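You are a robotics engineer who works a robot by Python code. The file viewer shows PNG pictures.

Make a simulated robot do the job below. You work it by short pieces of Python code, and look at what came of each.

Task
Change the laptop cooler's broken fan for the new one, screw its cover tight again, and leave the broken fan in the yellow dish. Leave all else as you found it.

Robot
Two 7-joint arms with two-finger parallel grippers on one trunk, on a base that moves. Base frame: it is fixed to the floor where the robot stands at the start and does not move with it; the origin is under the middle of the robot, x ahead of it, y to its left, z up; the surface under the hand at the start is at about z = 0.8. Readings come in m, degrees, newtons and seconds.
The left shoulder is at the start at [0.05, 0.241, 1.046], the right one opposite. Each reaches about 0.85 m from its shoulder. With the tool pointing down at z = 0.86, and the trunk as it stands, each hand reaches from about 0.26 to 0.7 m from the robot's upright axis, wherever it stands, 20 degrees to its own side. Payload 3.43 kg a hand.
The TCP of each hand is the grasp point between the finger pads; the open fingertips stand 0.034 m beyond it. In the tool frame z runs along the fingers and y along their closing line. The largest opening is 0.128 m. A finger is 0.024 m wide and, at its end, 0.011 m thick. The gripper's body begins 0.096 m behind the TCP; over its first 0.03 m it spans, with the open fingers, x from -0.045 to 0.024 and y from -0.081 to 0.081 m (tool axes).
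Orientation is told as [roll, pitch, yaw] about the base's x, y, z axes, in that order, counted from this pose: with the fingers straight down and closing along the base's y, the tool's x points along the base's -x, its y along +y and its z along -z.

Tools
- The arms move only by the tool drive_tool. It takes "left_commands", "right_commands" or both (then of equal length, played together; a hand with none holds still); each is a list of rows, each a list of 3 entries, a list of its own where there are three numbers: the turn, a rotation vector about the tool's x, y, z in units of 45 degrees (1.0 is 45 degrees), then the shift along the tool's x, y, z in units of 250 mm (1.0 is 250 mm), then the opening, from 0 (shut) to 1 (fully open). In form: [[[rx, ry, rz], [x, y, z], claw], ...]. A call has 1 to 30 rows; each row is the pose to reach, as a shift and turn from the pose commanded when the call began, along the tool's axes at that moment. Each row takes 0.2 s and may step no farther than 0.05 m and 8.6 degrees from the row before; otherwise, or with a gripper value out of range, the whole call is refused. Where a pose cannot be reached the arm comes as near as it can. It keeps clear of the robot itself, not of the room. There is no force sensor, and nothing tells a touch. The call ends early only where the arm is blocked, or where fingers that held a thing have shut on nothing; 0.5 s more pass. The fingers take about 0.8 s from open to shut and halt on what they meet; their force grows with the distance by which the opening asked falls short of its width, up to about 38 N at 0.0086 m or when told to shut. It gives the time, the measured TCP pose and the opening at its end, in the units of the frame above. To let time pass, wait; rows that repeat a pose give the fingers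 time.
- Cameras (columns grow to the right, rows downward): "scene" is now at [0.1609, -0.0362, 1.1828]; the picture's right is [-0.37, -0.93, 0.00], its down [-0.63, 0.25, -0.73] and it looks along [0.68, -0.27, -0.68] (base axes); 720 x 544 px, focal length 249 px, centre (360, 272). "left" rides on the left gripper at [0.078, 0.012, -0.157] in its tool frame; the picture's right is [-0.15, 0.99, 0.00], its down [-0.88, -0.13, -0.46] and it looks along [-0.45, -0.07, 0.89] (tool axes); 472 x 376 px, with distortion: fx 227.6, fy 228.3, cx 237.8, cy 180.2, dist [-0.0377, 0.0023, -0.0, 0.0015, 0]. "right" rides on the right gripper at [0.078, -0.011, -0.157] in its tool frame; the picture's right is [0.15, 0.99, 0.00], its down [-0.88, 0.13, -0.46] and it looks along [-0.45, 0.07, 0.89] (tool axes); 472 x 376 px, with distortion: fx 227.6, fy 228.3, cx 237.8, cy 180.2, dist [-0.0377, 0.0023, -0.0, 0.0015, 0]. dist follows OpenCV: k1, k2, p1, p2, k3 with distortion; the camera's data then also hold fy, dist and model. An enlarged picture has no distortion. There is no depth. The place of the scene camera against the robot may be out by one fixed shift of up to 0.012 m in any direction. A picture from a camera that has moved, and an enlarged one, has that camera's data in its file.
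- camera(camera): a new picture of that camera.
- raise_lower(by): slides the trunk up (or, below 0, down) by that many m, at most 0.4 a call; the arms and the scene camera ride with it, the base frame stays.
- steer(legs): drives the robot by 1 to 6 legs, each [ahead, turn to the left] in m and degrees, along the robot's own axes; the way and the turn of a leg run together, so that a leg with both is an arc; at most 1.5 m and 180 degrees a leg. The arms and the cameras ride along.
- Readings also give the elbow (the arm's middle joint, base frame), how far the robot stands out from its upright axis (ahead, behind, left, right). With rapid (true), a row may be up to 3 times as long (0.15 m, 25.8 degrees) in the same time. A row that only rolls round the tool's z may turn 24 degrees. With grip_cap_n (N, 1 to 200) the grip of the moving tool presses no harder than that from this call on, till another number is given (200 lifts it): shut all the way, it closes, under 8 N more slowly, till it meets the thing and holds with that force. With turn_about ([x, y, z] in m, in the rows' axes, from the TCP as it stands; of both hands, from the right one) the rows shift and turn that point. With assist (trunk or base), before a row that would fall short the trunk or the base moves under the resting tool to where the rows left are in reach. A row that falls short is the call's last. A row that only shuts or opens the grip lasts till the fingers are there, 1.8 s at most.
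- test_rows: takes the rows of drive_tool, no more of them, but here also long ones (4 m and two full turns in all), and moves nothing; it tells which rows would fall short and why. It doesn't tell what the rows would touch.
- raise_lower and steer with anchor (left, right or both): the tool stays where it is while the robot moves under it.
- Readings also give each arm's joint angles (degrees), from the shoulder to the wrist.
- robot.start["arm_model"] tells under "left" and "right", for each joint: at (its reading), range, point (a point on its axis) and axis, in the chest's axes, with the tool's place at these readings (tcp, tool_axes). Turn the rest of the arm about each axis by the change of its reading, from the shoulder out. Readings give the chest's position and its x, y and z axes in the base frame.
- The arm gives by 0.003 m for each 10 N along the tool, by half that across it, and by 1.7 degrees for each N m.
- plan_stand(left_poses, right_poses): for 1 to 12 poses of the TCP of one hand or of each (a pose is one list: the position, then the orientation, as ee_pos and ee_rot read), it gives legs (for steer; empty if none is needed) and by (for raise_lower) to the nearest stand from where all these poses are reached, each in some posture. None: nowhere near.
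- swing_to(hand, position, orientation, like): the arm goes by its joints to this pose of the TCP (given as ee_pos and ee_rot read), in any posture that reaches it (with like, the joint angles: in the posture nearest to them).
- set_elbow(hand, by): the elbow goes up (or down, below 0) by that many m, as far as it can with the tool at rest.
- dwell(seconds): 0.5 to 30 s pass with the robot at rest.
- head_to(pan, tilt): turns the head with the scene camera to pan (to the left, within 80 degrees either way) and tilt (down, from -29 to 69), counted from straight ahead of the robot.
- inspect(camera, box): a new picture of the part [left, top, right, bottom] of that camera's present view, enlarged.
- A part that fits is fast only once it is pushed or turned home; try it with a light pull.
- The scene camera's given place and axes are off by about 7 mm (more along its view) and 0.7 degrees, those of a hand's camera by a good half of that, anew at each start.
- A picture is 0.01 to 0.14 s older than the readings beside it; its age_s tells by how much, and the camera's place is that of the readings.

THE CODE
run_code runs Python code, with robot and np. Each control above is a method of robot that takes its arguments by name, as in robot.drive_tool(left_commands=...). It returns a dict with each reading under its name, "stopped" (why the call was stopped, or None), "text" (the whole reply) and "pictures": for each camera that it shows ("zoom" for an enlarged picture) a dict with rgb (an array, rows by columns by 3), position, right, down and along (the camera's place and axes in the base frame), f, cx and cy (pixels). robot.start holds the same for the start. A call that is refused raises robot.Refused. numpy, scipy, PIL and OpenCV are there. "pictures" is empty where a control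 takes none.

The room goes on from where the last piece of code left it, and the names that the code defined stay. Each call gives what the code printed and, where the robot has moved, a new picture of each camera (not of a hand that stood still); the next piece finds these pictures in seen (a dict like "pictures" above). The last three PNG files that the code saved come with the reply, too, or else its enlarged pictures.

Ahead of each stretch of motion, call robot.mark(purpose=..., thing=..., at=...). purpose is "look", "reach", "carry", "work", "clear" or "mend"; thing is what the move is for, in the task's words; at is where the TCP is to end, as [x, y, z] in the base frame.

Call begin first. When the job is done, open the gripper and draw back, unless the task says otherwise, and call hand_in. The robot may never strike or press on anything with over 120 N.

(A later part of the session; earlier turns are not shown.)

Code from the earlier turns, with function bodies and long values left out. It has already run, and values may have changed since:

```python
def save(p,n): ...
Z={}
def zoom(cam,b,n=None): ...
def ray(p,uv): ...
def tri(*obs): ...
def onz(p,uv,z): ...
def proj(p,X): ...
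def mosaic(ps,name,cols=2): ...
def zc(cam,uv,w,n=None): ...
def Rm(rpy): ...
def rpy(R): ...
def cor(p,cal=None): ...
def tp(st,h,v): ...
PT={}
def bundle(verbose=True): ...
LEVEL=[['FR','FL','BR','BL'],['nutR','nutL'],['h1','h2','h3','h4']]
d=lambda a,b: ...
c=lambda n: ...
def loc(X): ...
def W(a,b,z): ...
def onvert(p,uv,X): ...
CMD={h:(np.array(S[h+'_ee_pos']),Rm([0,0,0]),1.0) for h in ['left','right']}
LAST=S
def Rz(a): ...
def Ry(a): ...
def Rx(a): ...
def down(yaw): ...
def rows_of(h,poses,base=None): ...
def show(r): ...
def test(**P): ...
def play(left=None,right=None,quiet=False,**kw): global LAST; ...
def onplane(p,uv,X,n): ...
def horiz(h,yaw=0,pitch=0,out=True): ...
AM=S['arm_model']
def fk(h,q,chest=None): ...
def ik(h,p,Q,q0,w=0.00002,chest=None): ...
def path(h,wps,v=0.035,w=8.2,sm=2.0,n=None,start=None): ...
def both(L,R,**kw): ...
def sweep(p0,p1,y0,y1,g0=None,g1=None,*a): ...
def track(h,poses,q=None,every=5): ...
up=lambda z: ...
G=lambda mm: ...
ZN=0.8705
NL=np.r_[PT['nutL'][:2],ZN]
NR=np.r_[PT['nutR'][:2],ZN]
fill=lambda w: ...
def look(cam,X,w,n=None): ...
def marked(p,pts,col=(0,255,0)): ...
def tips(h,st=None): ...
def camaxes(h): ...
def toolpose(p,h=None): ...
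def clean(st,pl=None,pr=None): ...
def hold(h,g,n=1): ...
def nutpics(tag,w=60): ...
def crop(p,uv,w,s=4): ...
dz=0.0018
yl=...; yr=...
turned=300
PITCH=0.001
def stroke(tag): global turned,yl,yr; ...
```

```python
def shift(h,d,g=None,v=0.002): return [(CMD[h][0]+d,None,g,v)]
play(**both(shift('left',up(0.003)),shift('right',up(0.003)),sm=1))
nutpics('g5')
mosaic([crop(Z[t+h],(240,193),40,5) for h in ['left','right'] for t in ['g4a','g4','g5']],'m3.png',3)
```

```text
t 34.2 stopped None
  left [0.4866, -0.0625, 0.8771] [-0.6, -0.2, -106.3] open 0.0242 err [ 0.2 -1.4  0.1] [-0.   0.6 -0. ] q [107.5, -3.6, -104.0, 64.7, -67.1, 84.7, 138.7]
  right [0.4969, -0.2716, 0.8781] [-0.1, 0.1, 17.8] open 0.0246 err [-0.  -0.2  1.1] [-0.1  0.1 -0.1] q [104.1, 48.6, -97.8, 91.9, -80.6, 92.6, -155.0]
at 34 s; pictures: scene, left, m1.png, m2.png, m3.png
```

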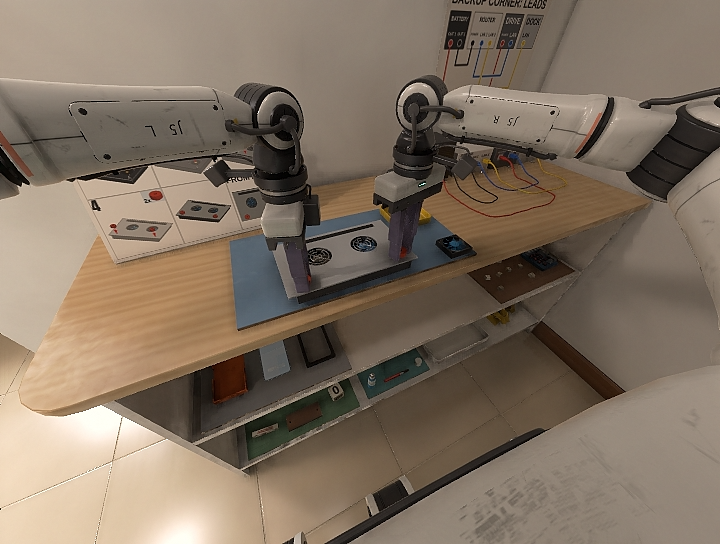

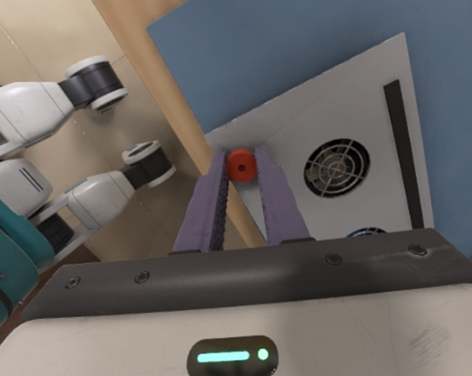

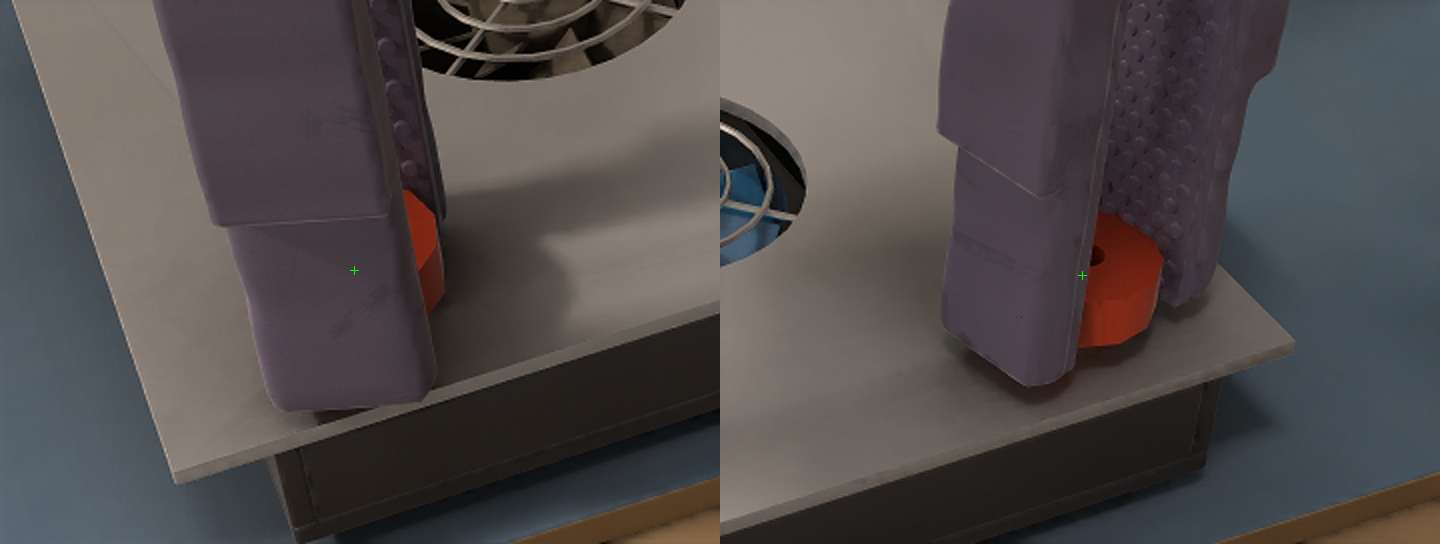

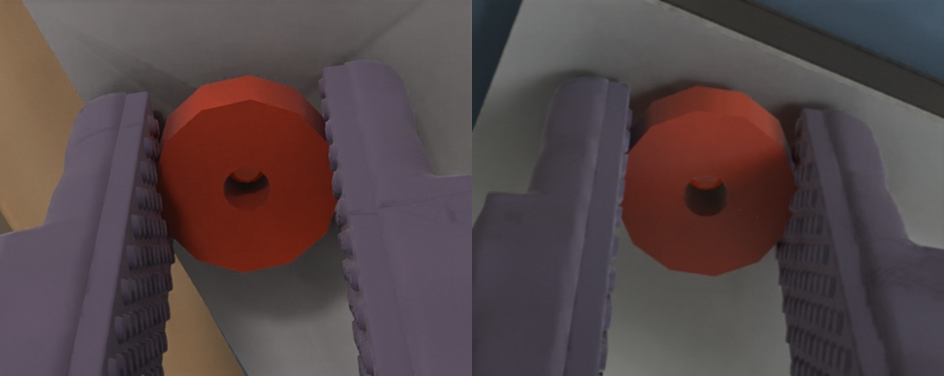

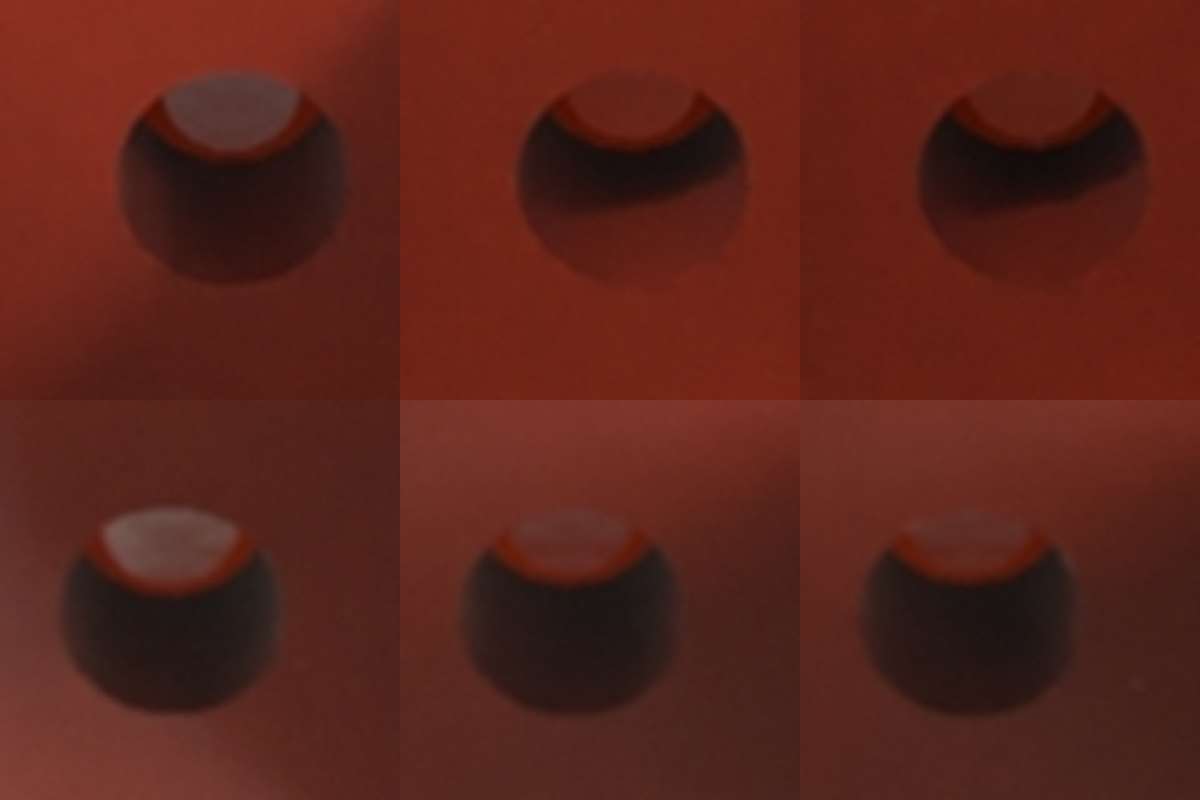

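```python
def stroke(tag,pull=0.002):
    global yl,yr,turned
    z0=turned/360*PITCH;z1=(turned+300)/360*PITCH+pull
    N={'left':NL+up(z0),'right':NR+up(z0)};Y={'left':yl,'right':yr};P={}
    for h in N:
        s=(N[h],down(Y[h]),G(37))
        P[h]=[(N[h],down(Y[h]),0),s]+path(h,sweep(N[h],N[h],Y[h],Y[h]-300),w=23,start=s)+[(N[h],down(Y[h]-300),0)]
    r=play(**P);yl-=300;yr-=300
    if r['stopped']: return
    for h in N: zc(h,(240,168),80,tag+'a'+h)
    play(**both(sweep(NL+up(z0),NL+up(z1),yl,yl+300),sweep(NR+up(z0),NR+up(z1),yr,yr+300),w=23));yl+=300;yr+=300;turned+=300
    nutpics(tag)
    mosaic([crop(Z[t+h],(240,193),40,5) for h in ['left','right'] for t in ['g0',tag+'a',tag]],'m3.png',3)
stroke('g6')
```

```text
t 39.6 stopped None
  left [0.4853, -0.0619, 0.8743] [0.1, 0.1, -46.3] open 0.0256 err [-1.1 -0.8  1.3] [ 0.1 -0.  -0. ] q [97.5, -2.6, -88.4, 65.2, -83.8, 94.4, -158.3]
  right [0.4968, -0.2715, 0.8737] [0.1, 0.0, 78.0] open 0.0252 err [-0.1 -0.1  0.7] [0.  0.1 0.1] q [114.5, 46.6, -113.4, 91.9, -73.5, 84.6, 143.1]
t 43.2 stopped None
  left [0.4865, -0.0627, 0.8751] [-0.2, -0.1, -106.3] open 0.0256 err [ 0.1 -1.6 -0.7] [-0.   0.2 -0. ] q [107.9, -3.6, -104.3, 65.3, -67.2, 84.1, 139.1]
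  right [0.4956, -0.2709, 0.8752] [-0.1, 0.1, 18.0] open 0.0251 err [-1.3  0.5 -0.6] [-0.1  0.1  0.1] q [103.9, 48.7, -97.7, 92.0, -80.8, 92.4, -155.1]
at 43 s; pictures: scene, m1.png, m2.png, m3.png
```

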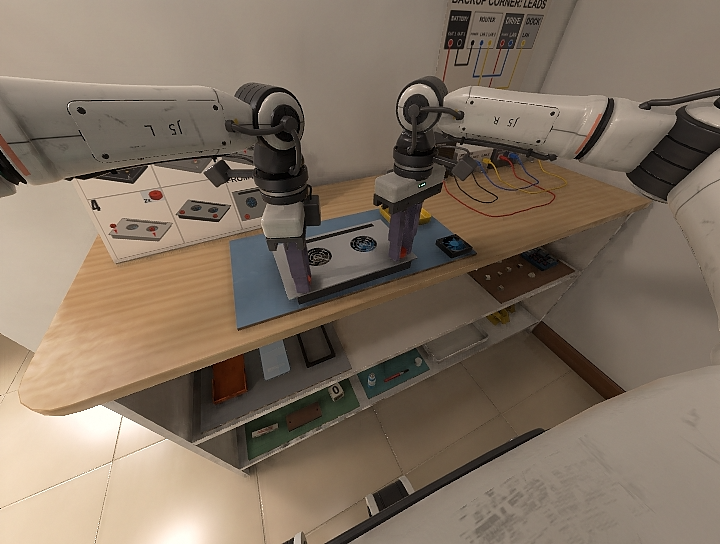

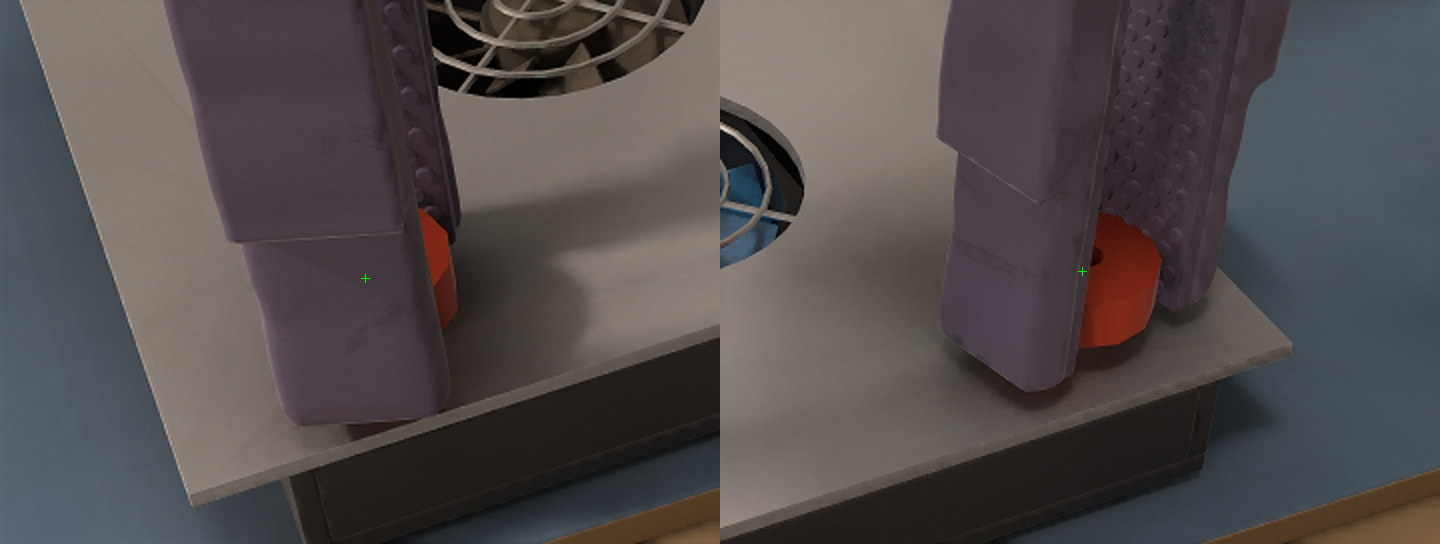

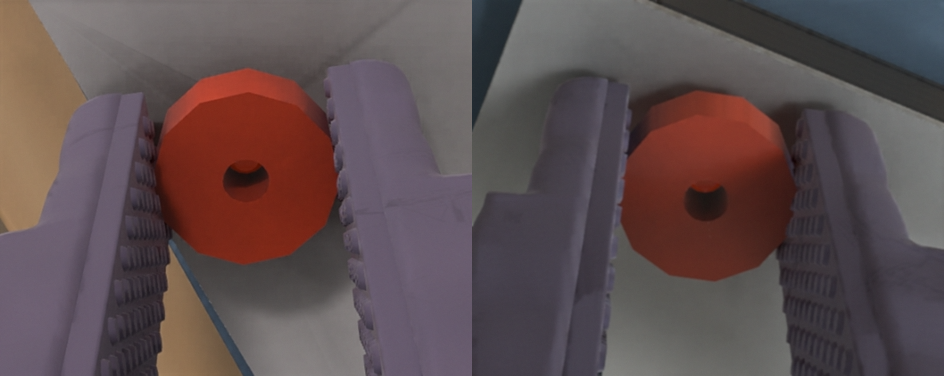

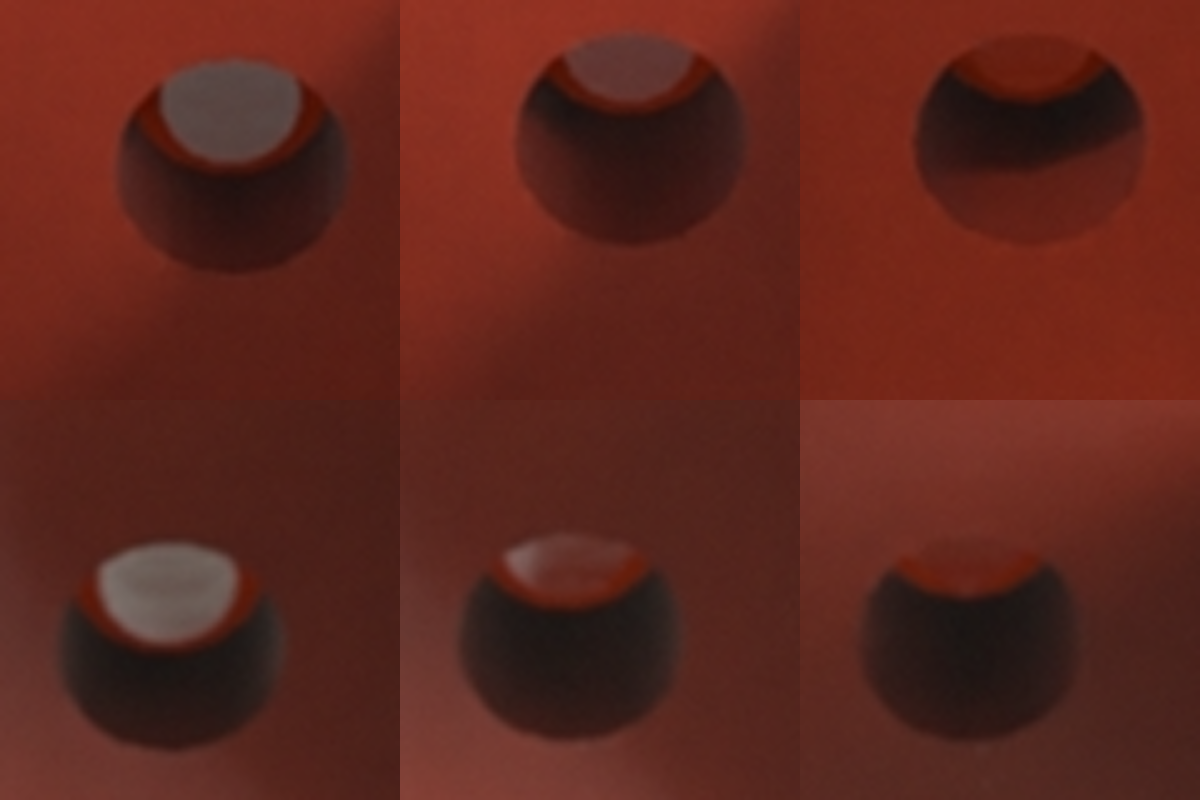

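```python
play(**both(shift('left',up(0.003)),shift('right',up(0.003)),sm=0.5))
nutpics('g7')
mosaic([crop(Z[t+h],(240,193),40,5) for h in ['left','right'] for t in ['g6a','g6','g7']],'m3.png',3)
```

```text
t 44.1 stopped None
  left [0.4863, -0.0613, 0.8774] [-0.4, -0.3, -106.4] open 0.0256 err [-0.1 -0.2 -1.4] [-0.2  0.5 -0.1] q [107.9, -3.6, -104.0, 64.7, -66.8, 84.6, 138.6]
  right [0.4969, -0.2716, 0.8776] [0.1, 0.2, 17.8] open 0.0251 err [-0.  -0.2 -1.2] [ 0.   0.2 -0.1] q [104.1, 48.5, -97.6, 91.6, -80.5, 92.9, -155.1]
at 44 s; pictures: scene, m1.png, m2.png, m3.png
```

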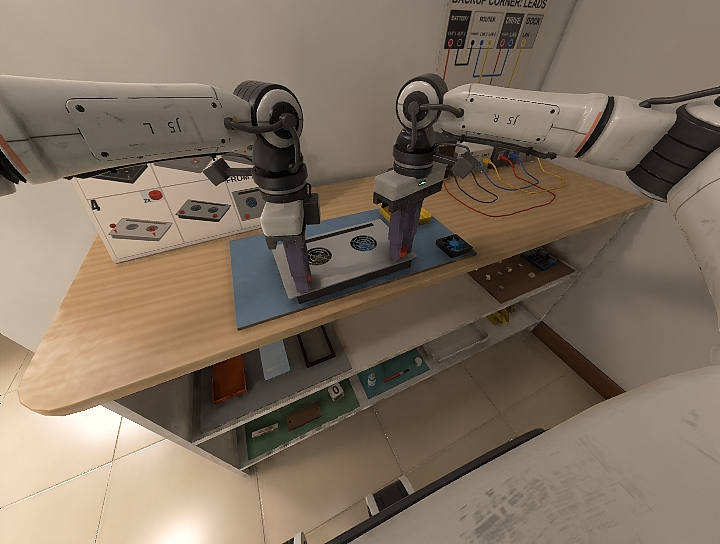

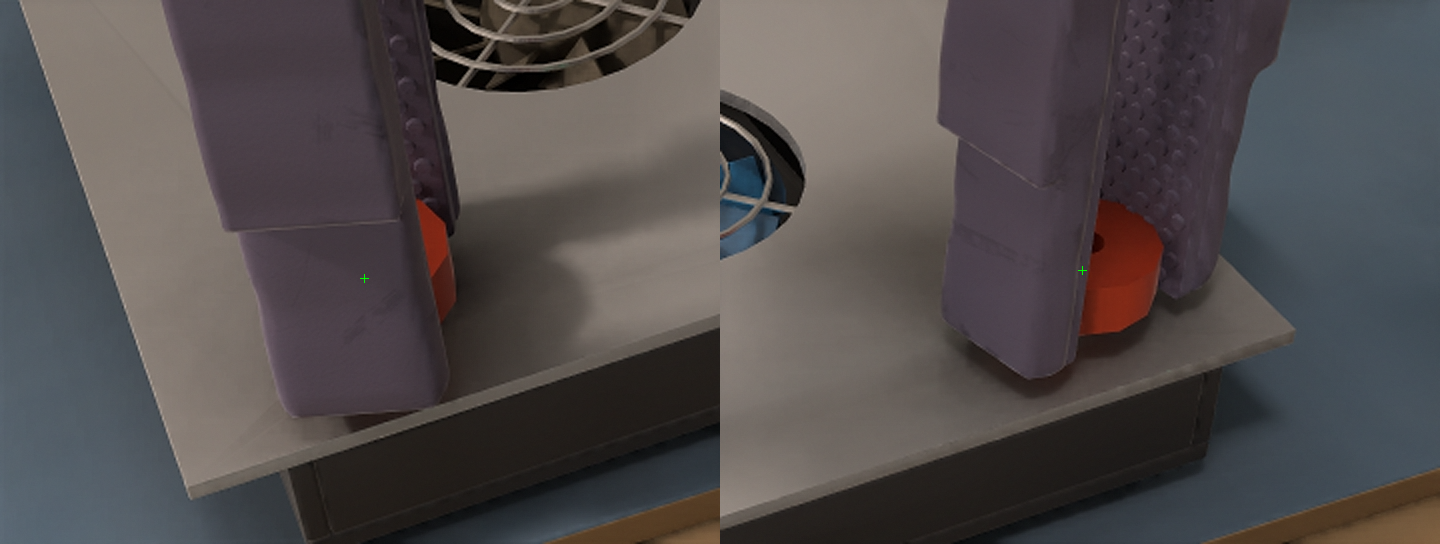

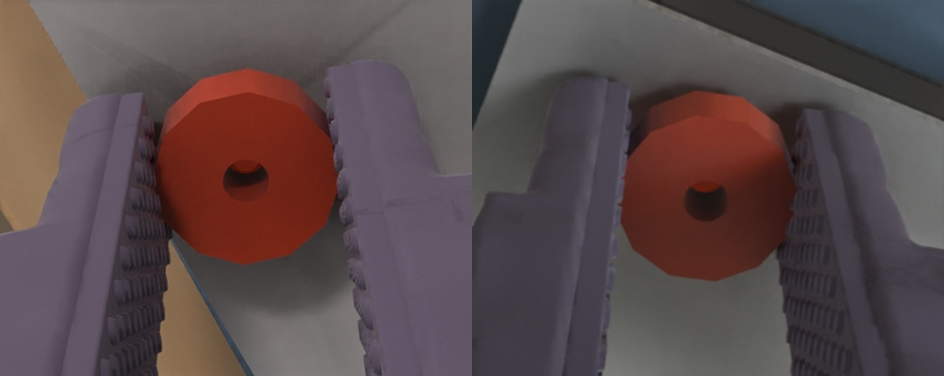

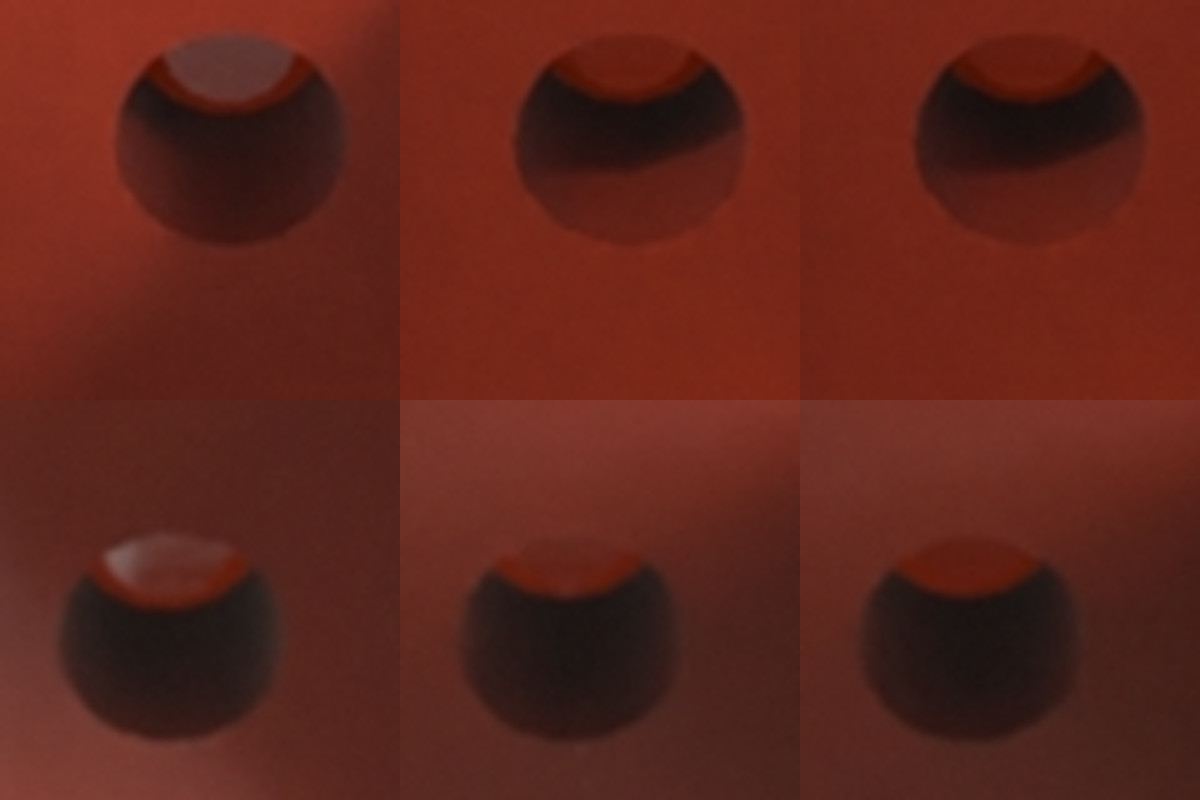

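```python
stroke('g8',pull=0.0035)
```

```text
t 49.2 stopped None
  left [0.4851, -0.0631, 0.8744] [-0.2, -0.3, -46.5] open 0.0254 err [-1.3 -2.   0.6] [-0.4 -0.1 -0.2] q [97.1, -2.3, -88.1, 65.6, -84.1, 94.2, -158.1]
  right [0.4978, -0.2718, 0.8735] [-0.1, 0.0, 77.8] open 0.0258 err [ 0.9 -0.4 -0.3] [-0.  -0.1 -0.1] q [114.2, 46.7, -113.0, 92.0, -73.8, 84.6, 143.5]
t 52.8 stopped None
  left [0.4872, -0.0614, 0.8787] [0.1, 0.1, -106.3] open 0.0254 err [ 0.8 -0.3  0.5] [ 0.1 -0.1 -0. ] q [107.9, -3.6, -103.9, 65.2, -67.5, 84.5, 139.3]
  right [0.4975, -0.2717, 0.8785] [0.0, -0.1, 18.1] open 0.0258 err [ 0.6 -0.3  0.3] [ 0.  -0.1  0.2] q [103.6, 48.5, -96.8, 91.8, -81.0, 93.0, -155.2]
at 53 s; pictures: scene, m1.png, m2.png, m3.png
```

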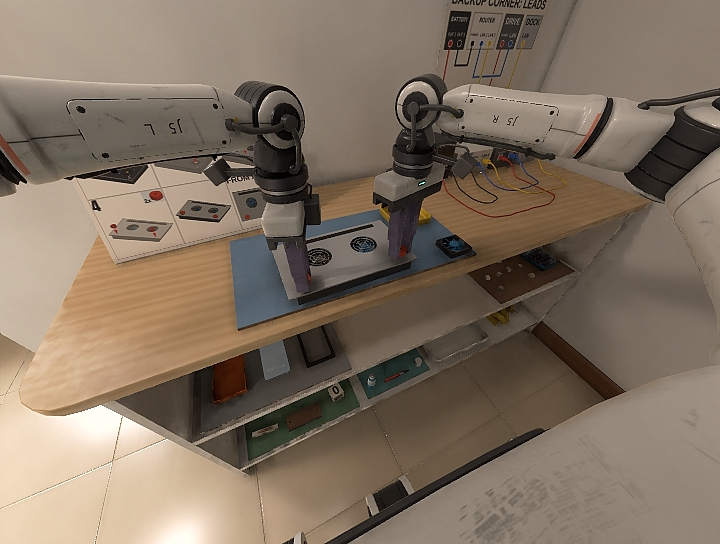

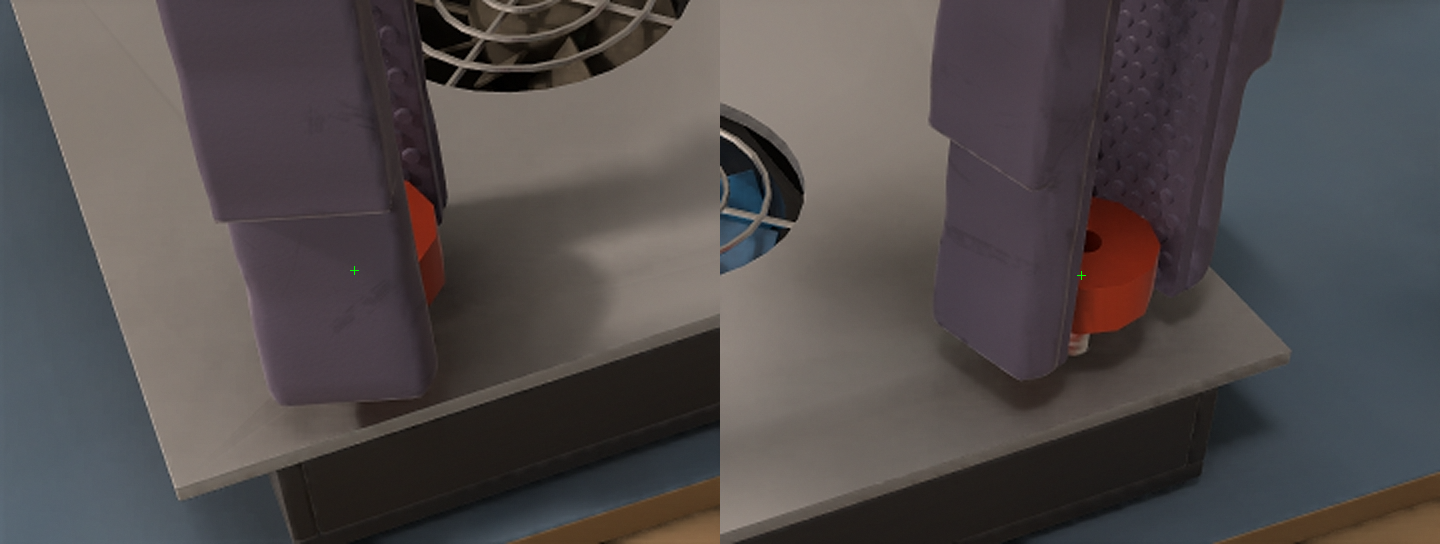

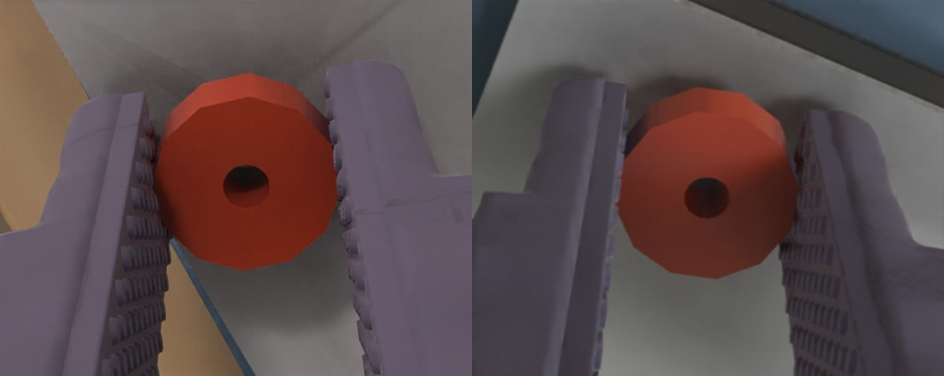

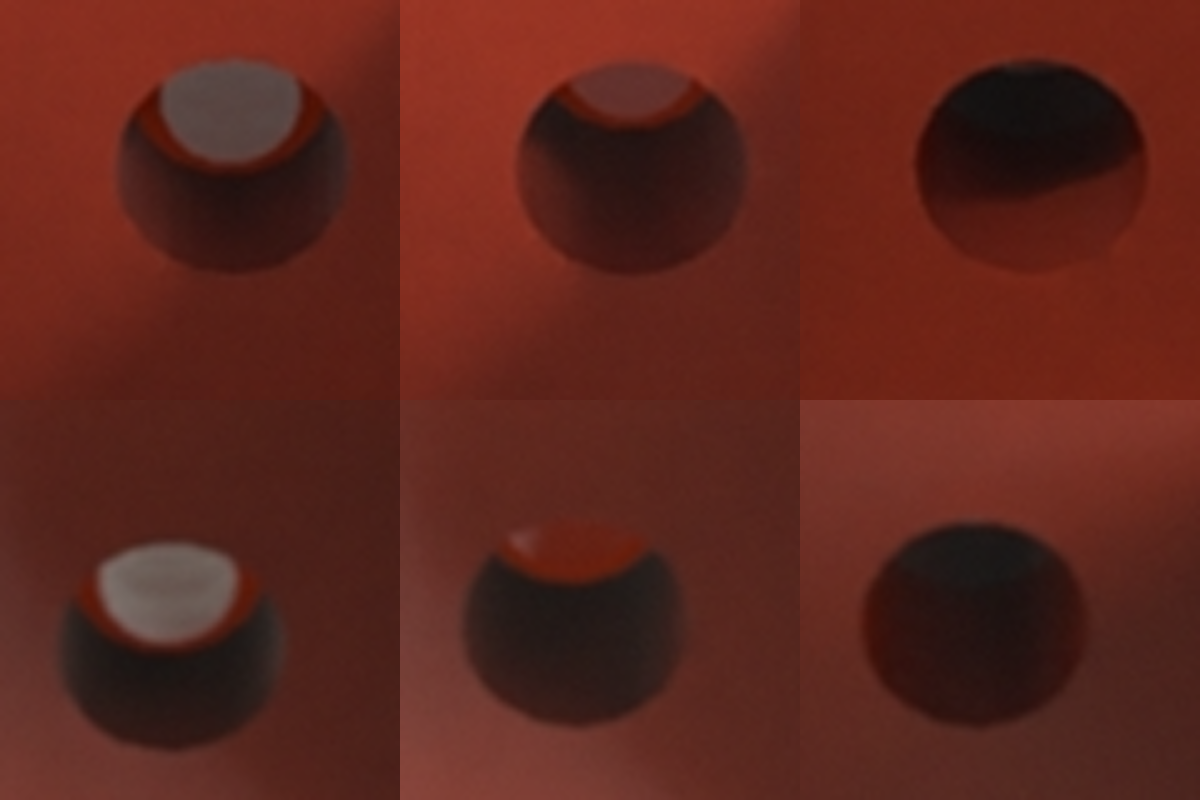

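```python
ey=(PT['FL']-PT['FR']+PT['BL']-PT['BR']);ey[2]=0;ey/=np.linalg.norm(ey);ex=np.cross(ey,[0,0,1]);CC=np.mean([PT[n] for n in LEVEL[0]],0);yaw0=np.degrees(np.arctan2(ex[1],ex[0]));print(CC,yaw0)
PL=np.array([0.53,0.025,0.8435]);PR=np.array([0.575,-0.357,0.8435])
for h,s,Pk,ycur in [('left',1,PL,yl),('right',-1,PR,yr)]:
  for out,yend in ([(True,-90),(True,270),(False,90)] if h=='left' else [(True,90),(True,-270),(False,-90)]):
    ym=(ycur+yend)/2
    w=sweep(CMD[h][0],Pk+up(0.05),ycur,ym,0,0)
    Q=horiz(h,out=out)
    w+=[(np.array([0.47,(Pk[1]),0.92]),Ry(-40)@down((ym+yend*2)/3),0),(W(-0.14,s*0.14,0.84),Q,0),(W(-0.05,s*0.14,0.8315),Q,0),(W(-0.05,s*0.14,0.88),Q,0),(W(-0.05,s*0.14,0.88)+[0,0.38,0],Q,0),(W(-0.05,s*0.14,0.83)+[0,0.38,0],Q,0)]
    print(h,out,yend,len(w));test(**{h:w})
    ps=path(h,w[:-3],w=20,v=0.05,sm=0.1);q=track(h,ps,every=100);track(h,path(h,w[-3:],start=ps[-1],v=0.05,sm=0.1),q,every=100)
```

```text
[ 0.558  -0.1633  0.8336] 2.7899579183835517
left True -90 8
left hand would fall short: row 4, 5, 6, 7, 8 (row 4: the arm would meet the robot's body; short by 0.079 m and 167.0 degrees; another posture of the arm reaches the last pose; with assist the robot looks for a place from which the rows are in reach)
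left 0 [ 107.   -2. -103.   65.  -69.   86.  120.] 0.0 elb [0.35 0.21 1.13] wr [ 0.49 -0.05  1.12]
left 20 [ 100.  -21. -141.  102. -154.  108. -120.] 0.0 elb [0.33 0.12 1.08] wr [ 0.27 -0.04  0.83]
left 0 [ 107.  -18. -136.  108. -152.  107. -123.] 0.0 elb [0.33 0.13 1.12] wr [ 0.27 -0.04  0.88]
left 9 [ 129.   75. -147.  133. -164.   56. -172.] 0.1112 elb [0.13 0.54 1.09] wr [0.31 0.32 0.98]
left True 270 7
left hand would fall short: row 3, 4, 5, 6, 7 (row 3: joint 6, 7 at its end (1 is at the shoulder); short by 0.095 m and 42.0 degrees; another posture of the arm reaches the last pose; with assist the robot looks for a place from which the rows are in reach)
left 0 [ 108.    1. -105.   66.  -67.   85.  138.] 0.0 elb [0.34 0.23 1.14] wr [ 0.51 -0.02  1.12]
left 8 [  79.    7.  -94.  109. -164.  102.  172.] 0.1161 elb [0.35 0.26 0.98] wr [ 0.31 -0.03  0.97]
left 0 [  82.    8.  -91.  113. -164.  105.  172.] 0.1017 elb [0.36 0.26 1.  ] wr [ 0.3  -0.03  1.  ]
left 9 [ -15.    5.   18.  124. -143.   23.   64.] 0.0 elb [-0.01  0.27  0.74] wr [0.27 0.34 0.83]
left False 90 7
left hand would fall short: row 3, 4, 6, 7 (row 3: the arm would meet the robot's body; short by 0.032 m and 19.0 degrees; another posture of the arm reaches the last pose; with assist the robot looks for a place from which the rows are in reach)
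left 0 [ 107.   -1. -103.   65.  -69.   86.  120.] 0.0 elb [0.35 0.22 1.13] wr [ 0.5  -0.04  1.12]
left 12 [ 100.  -21. -141.  102. -154.  108.   60.] 0.0 elb [0.33 0.12 1.08] wr [ 0.27 -0.04  0.83]
left 0 [ 107.  -18. -136.  108. -152.  107.   57.] 0.0 elb [0.33 0.13 1.12] wr [ 0.27 -0.04  0.88]
left 9 [ 131.  116. -147.  130. -164.   17.  -37.] 0.0871 elb [-0.04  0.53  0.95] wr [0.25 0.42 0.92]
right True 90 7
right hand would fall short: row 1, 2, 3, 4, 5, 6, 7 (row 1: joint 7 at its end (1 is at the shoulder); short by 0.082 m and 26.0 degrees; another posture of the arm reaches the last pose; with assist the robot looks for a place from which the rows are in reach)
right 0 [  94.   48.  -82.   85.  -90.  100. -172.] 0.0114 elb [ 0.27 -0.46  1.06] wr [ 0.52 -0.29  1.12]
right 9 [ 118.   70. -136.  132. -164.   55. -172.] 0.1101 elb [ 0.16 -0.53  1.09] wr [ 0.32 -0.3   0.98]
right 0 [ 130.   72. -142.  135. -164.   55. -172.] 0.094 elb [ 0.14 -0.53  1.1 ] wr [ 0.31 -0.3   1.01]
right 9 [  99.  -23. -141.   96. -159.  101. -124.] 0.0 elb [ 0.33 -0.11  1.07] wr [0.28 0.06 0.83]
right True -270 8
right hand would fall short: row 4, 5, 6, 7, 8 (row 4: joint 3, 5 at its end (1 is at the shoulder); short by 0.044 m and 64.0 degrees; another posture of the arm reaches the last pose; with assist the robot looks for a place from which the rows are in reach)
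right 0 [ 104.   48.  -98.   88.  -81.   93. -140.] 0.0 elb [ 0.26 -0.46  1.1 ] wr [ 0.51 -0.28  1.12]
right 17 [ 130.  104. -147.  130. -164.   18.  151.] 0.098 elb [ 0.01 -0.54  0.99] wr [ 0.27 -0.4   0.94]
right 0 [ 135.  105. -147.  133. -164.   23.  152.] 0.08 elb [ 0.01 -0.54  0.99] wr [ 0.27 -0.39  0.97]
right 9 [ -1. -19. -43.  96. -83. -40. -28.] 0.0 elb [ 0.06 -0.13  0.76] wr [0.28 0.06 0.83]
right False -90 7
right hand would fall short: row 3, 4, 5, 6, 7 (row 3: joint 4, 5 at its end (1 is at the shoulder); short by 0.053 m and 29.0 degrees; another posture of the arm reaches the last pose; with assist the robot looks for a place from which the rows are in reach)
right 0 [ 104.   47.  -98.   82.  -81.   94. -144.] 0.0 elb [ 0.27 -0.45  1.1 ] wr [ 0.52 -0.3   1.12]
right 9 [ 130.  104. -147.  130. -164.   18.  -29.] 0.098 elb [ 0.01 -0.54  0.99] wr [ 0.27 -0.4   0.94]
right 0 [ 135.  105. -147.  133. -164.   23.  -28.] 0.08 elb [ 0.01 -0.54  0.99] wr [ 0.27 -0.39  0.97]
right 9 [ -66.  147.   56.  130. -164.   54.   23.] 0.1769 elb [ 0.3  -0.39  1.14] wr [ 0.32 -0.13  1.01]
at 53 s; pictures: scene
```

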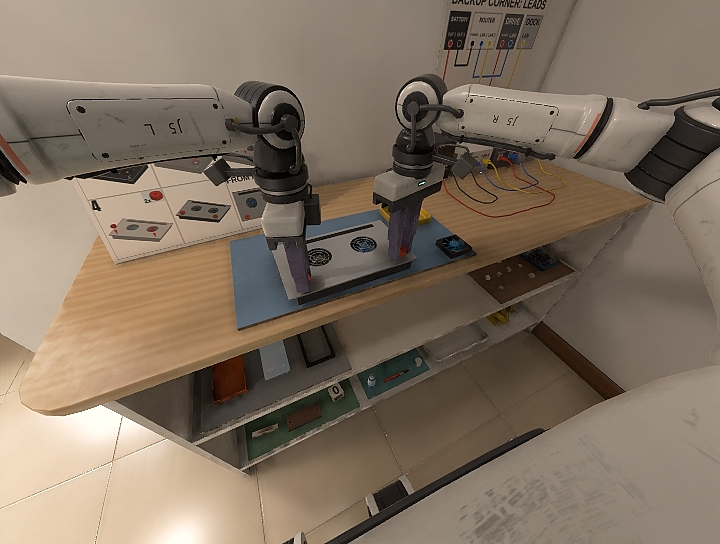

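```python
def swivel(h,q,chest=None):
    P=fk(h,q,chest)[2];s,e,w=P[1],P[3],P[5];a=(w-s)/np.linalg.norm(w-s);u=np.array([0,0,-1.]);u-=a*(u@a);u/=np.linalg.norm(u);v=np.cross(a,u)*(1 if h=='left' else -1)
    return np.degrees(np.arctan2((e-s)@v,(e-s)@u))
def postures(h,p,Q,chest=None,n=40):
    rg=np.array(AM[h]['range']);rs=np.random.RandomState(0);out={}
    for i in range(n):
        q,e=ik(h,p,Q,rs.uniform(rg[:,0],rg[:,1])*0.8,w=1e-5,chest=chest)
        if e<0.001: out[(q[5]>0,int(round(swivel(h,q,chest)/15)))]=q
    for k in sorted(out): print('  ',k[1]*15,out[k].round(0),'elb',fk(h,out[k],chest)[2][3].round(2))
    return out
import time;t0=time.time()
for nm,h,p,Q in [('graspL','left',W(-0.06,0.139,0.8315),horiz('left')),('park','left',np.array([0.47,0.405,0.802]),horiz('left')),('graspR','right',W(-0.06,-0.139,0.8315),horiz('right'))]:
    print(nm);postures(h,p,Q)
print(time.time()-t0)
for out in [True,False]:
  for p in [W(-0.06,0.139,0.8315),W(-0.085,0.139,0.8315),W(-0.11,0.139,0.8315),W(-0.14,0.139,0.8315),W(-0.06,0.139,0.87),W(-0.06,0.2,0.87),W(-0.06,0.3,0.87),W(-0.06,0.4,0.87),[0.47,0.405,0.802],[0.40,0.3,0.802]]:
    print(out,np.round(p,3),robot.plan_stand(left_poses=[list(p)+list(rpy(horiz('left',out=out,pitch=0.5)))])['text'].replace('\n',' '))
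```

```text
graspL
   -30 [-13. -23. -38. 103. -93. -35. -28.] elb [0.   0.11 0.77]
   -15 [ -6. -16. -44. 103. -86. -45. -28.] elb [0.03 0.15 0.75]
   0 [  1. -10. -50. 103. -80. -54. -26.] elb [0.07 0.18 0.74]
   30 [ 23.   4. -71. 103. -63. -79. -17.] elb [0.18 0.24 0.76]
   45 [ 36.   7. -83. 103. -53. -91. -10.] elb [0.23 0.26 0.8 ]
   90 [  68.    3. -112.  103.  -22. -111.   17.] elb [0.33 0.24 0.92]
   105 [  77.   -2. -121.  103.  -10. -114.   28.] elb [0.35 0.21 0.97]
   -30 [-13. -23. -38. 103.  87.  35. 152.] elb [0.   0.11 0.77]
   -15 [ -3. -13. -46. 103.  97.  49. 153.] elb [0.05 0.16 0.75]
   0 [  2.  -8. -51. 103. 102.  56. 154.] elb [0.07 0.18 0.74]
   75 [  59.    5. -104.  103.  148.  107. -172.] elb [0.31 0.25 0.88]
park
   -120 [  84.  -10.  140.  120.   15. -115.  136.] elb [0.35 0.2  1.  ]
   -105 [  75.  -19.  130.  120.   27. -110.  149.] elb [0.33 0.15 0.96]
   -30 [   5.  -23.   56.  120.   65.  -59. -165.] elb [0.09 0.14 0.76]
   45 [-27.  22.  18. 120.  36.  -7. -98.] elb [-0.06  0.36  0.78]
   90 [-33.  69.  -9. 120. -69. -43.  37.] elb [0.   0.53 0.94]
   120 [ 23.  84. -75. 120. -64. -61.  47.] elb [0.07 0.55 1.  ]
   -30 [   5.  -23.   56.  120. -115.   59.   15.] elb [0.09 0.14 0.76]
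   30 [ -24.   15.   22.  120. -119.   13.   52.] elb [-0.06  0.33  0.77]
   45 [-29.  28.  15. 120. 162.   6. 139.] elb [-0.07  0.39  0.8 ]
   60 [-30.  33.  13. 120. 132.   9. 172.] elb [-0.07  0.41  0.81]
   90 [ -34.   60.   -1.  120.  110.   34. -148.] elb [-0.02  0.51  0.9 ]
   105 [ -30.   73.  -14.  120.  112.   47. -140.] elb [0.02 0.54 0.95]
   120 [  28.   85.  -81.  120.  116.   61. -133.] elb [0.07 0.55 1.  ]
graspR
   -30 [  -4.  -23.   32.  125.   54.  -47. -155.] elb [ 0.05 -0.13  0.76]
   15 [-17.  13.   9. 125.  23. -19. -97.] elb [-0.02 -0.31  0.75]
   30 [-18.  26.   2. 125. -10. -18. -55.] elb [-0.02 -0.37  0.77]
   45 [-18.  28.   1. 125. -16. -18. -48.] elb [-0.02 -0.39  0.78]
   90 [ 22.  73. -64. 125. -54. -55.  26.] elb [ 0.1  -0.53  0.95]
   105 [ 33.  75. -75. 125. -54. -57.  28.] elb [ 0.11 -0.53  0.96]
   -30 [  -4.  -23.   32.  125. -126.   47.   25.] elb [ 0.05 -0.13  0.76]
   0 [ -14.   -0.   16.  125. -136.   27.   53.] elb [-0.01 -0.24  0.74]
   45 [-18.  28.   1. 125. 164.  18. 132.] elb [-0.02 -0.39  0.78]
   60 [-17.  45.  -9. 125. 136.  28. 172.] elb [ 0.   -0.46  0.83]
   75 [  -6.   64.  -30.  125.  126.   43. -165.] elb [ 0.05 -0.51  0.9 ]
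   105 [  41.   75.  -85.  125.  127.   59. -150.] elb [ 0.12 -0.53  0.97]
11.933327674865723
True [ 0.491 -0.027  0.832] legs: [] by: 0.0
True [ 0.466 -0.029  0.832] legs: [] by: 0.0
True [ 0.441 -0.03   0.832] legs: [] by: 0.0
True [ 0.411 -0.031  0.832] legs: [] by: 0.0
True [ 0.491 -0.027  0.87 ] legs: [] by: 0.0
True [0.488 0.034 0.87 ] legs: [] by: 0.0
True [0.484 0.133 0.87 ] legs: [] by: 0.0
True [0.479 0.233 0.87 ] legs: [] by: 0.0
True [0.47  0.405 0.802] legs: [] by: 0.0
True [0.4   0.3   0.802] legs: [] by: 0.0
False [ 0.491 -0.027  0.832] legs: [[0.0, -90.0], [0.075, 0.0], [0.0, 90.0]] by: 0.0
False [ 0.466 -0.029  0.832] legs: [[0.0, -90.0], [0.075, 0.0], [0.0, 90.0]] by: 0.0
False [ 0.441 -0.03   0.832] legs: [[0.0, 45.0], [-0.1061, 0.0], [0.0, -45.0]] by: 0.0
False [ 0.411 -0.031  0.832] legs: [[0.0, 45.0], [-0.1061, 0.0], [0.0, -45.0]] by: 0.0
False [ 0.491 -0.027  0.87 ] legs: [] by: -0.2
False [0.488 0.034 0.87 ] legs: [[-0.075, 0.0]] by: 0.0
False [0.484 0.133 0.87 ] legs: [] by: -0.1
False [0.479 0.233 0.87 ] legs: [] by: 0.0
False [0.47  0.405 0.802] legs: [] by: 0.0
False [0.4   0.3   0.802] legs: [] by: 0.0
at 53 s; pictures: scene
```

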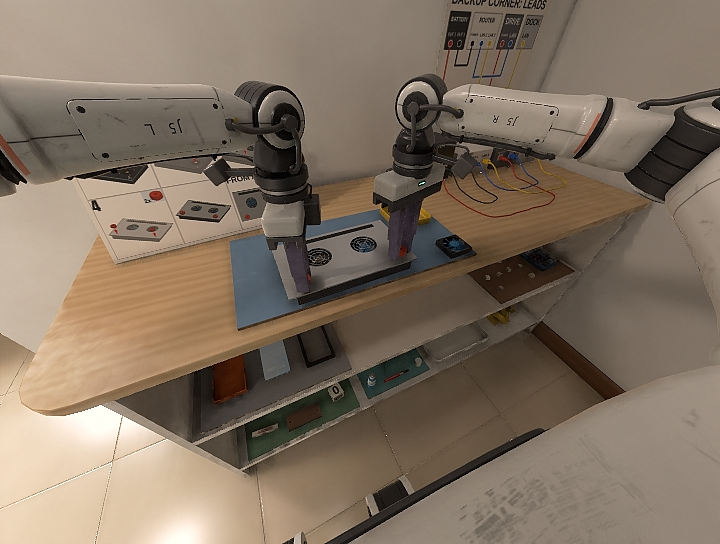

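```python
PL=np.array([0.575,0.032,0.8434]);PR=np.array([0.575,-0.357,0.8434])
robot.mark(purpose='carry',thing='thumb nuts to the mat',at=list(PR))
L=[(NL+up(0.028),None,0,0.008),(np.r_[PL[:2],ZN+0.028],down(253.7),0,0.025),(PL+up(0.01),None,0,0.02),(PL,None,0,0.005)]
Rr=[(NR+up(0.028),None,0,0.008),(np.r_[PR[:2],ZN+0.028],down(3),0,0.025),(PR+up(0.01),None,0,0.02),(PR,None,0,0.005)]
play(**both(L,Rr));yr=3
mosaic([marked(look('scene',PL-up(0.03),60),[PL-up(0.0374)]),marked(look('scene',PR-up(0.03),60),[PR-up(0.0374)])],'m1.png')
mosaic([look('scene',PT['nutL']-up(0.012),50,'stL'),look('scene',PT['nutR']-up(0.012),50,'stR')],'m2.png')
mosaic([zc(h,(240,168),80,'pk'+h) for h in ['left','right']],'m3.png')
```

```text
t 56.0 stopped None
  left [0.574, 0.0308, 0.8445] [0.1, 0.1, -106.4] open 0.0254 err [-1.  -1.2  1.1] [ 0.1 -0.1 -0.1] q [101.4, 2.6, -106.7, 51.9, -71.1, 84.5, 120.4]
  right [0.5741, -0.3555, 0.8441] [0.0, 0.1, 3.1] open 0.0258 err [-0.9  1.5  0.7] [-0.   0.1  0.1] q [98.6, 43.4, -99.4, 63.7, -82.8, 89.8, -163.3]
at 56 s; pictures: scene, right, left, m1.png, m2.png, m3.png
```

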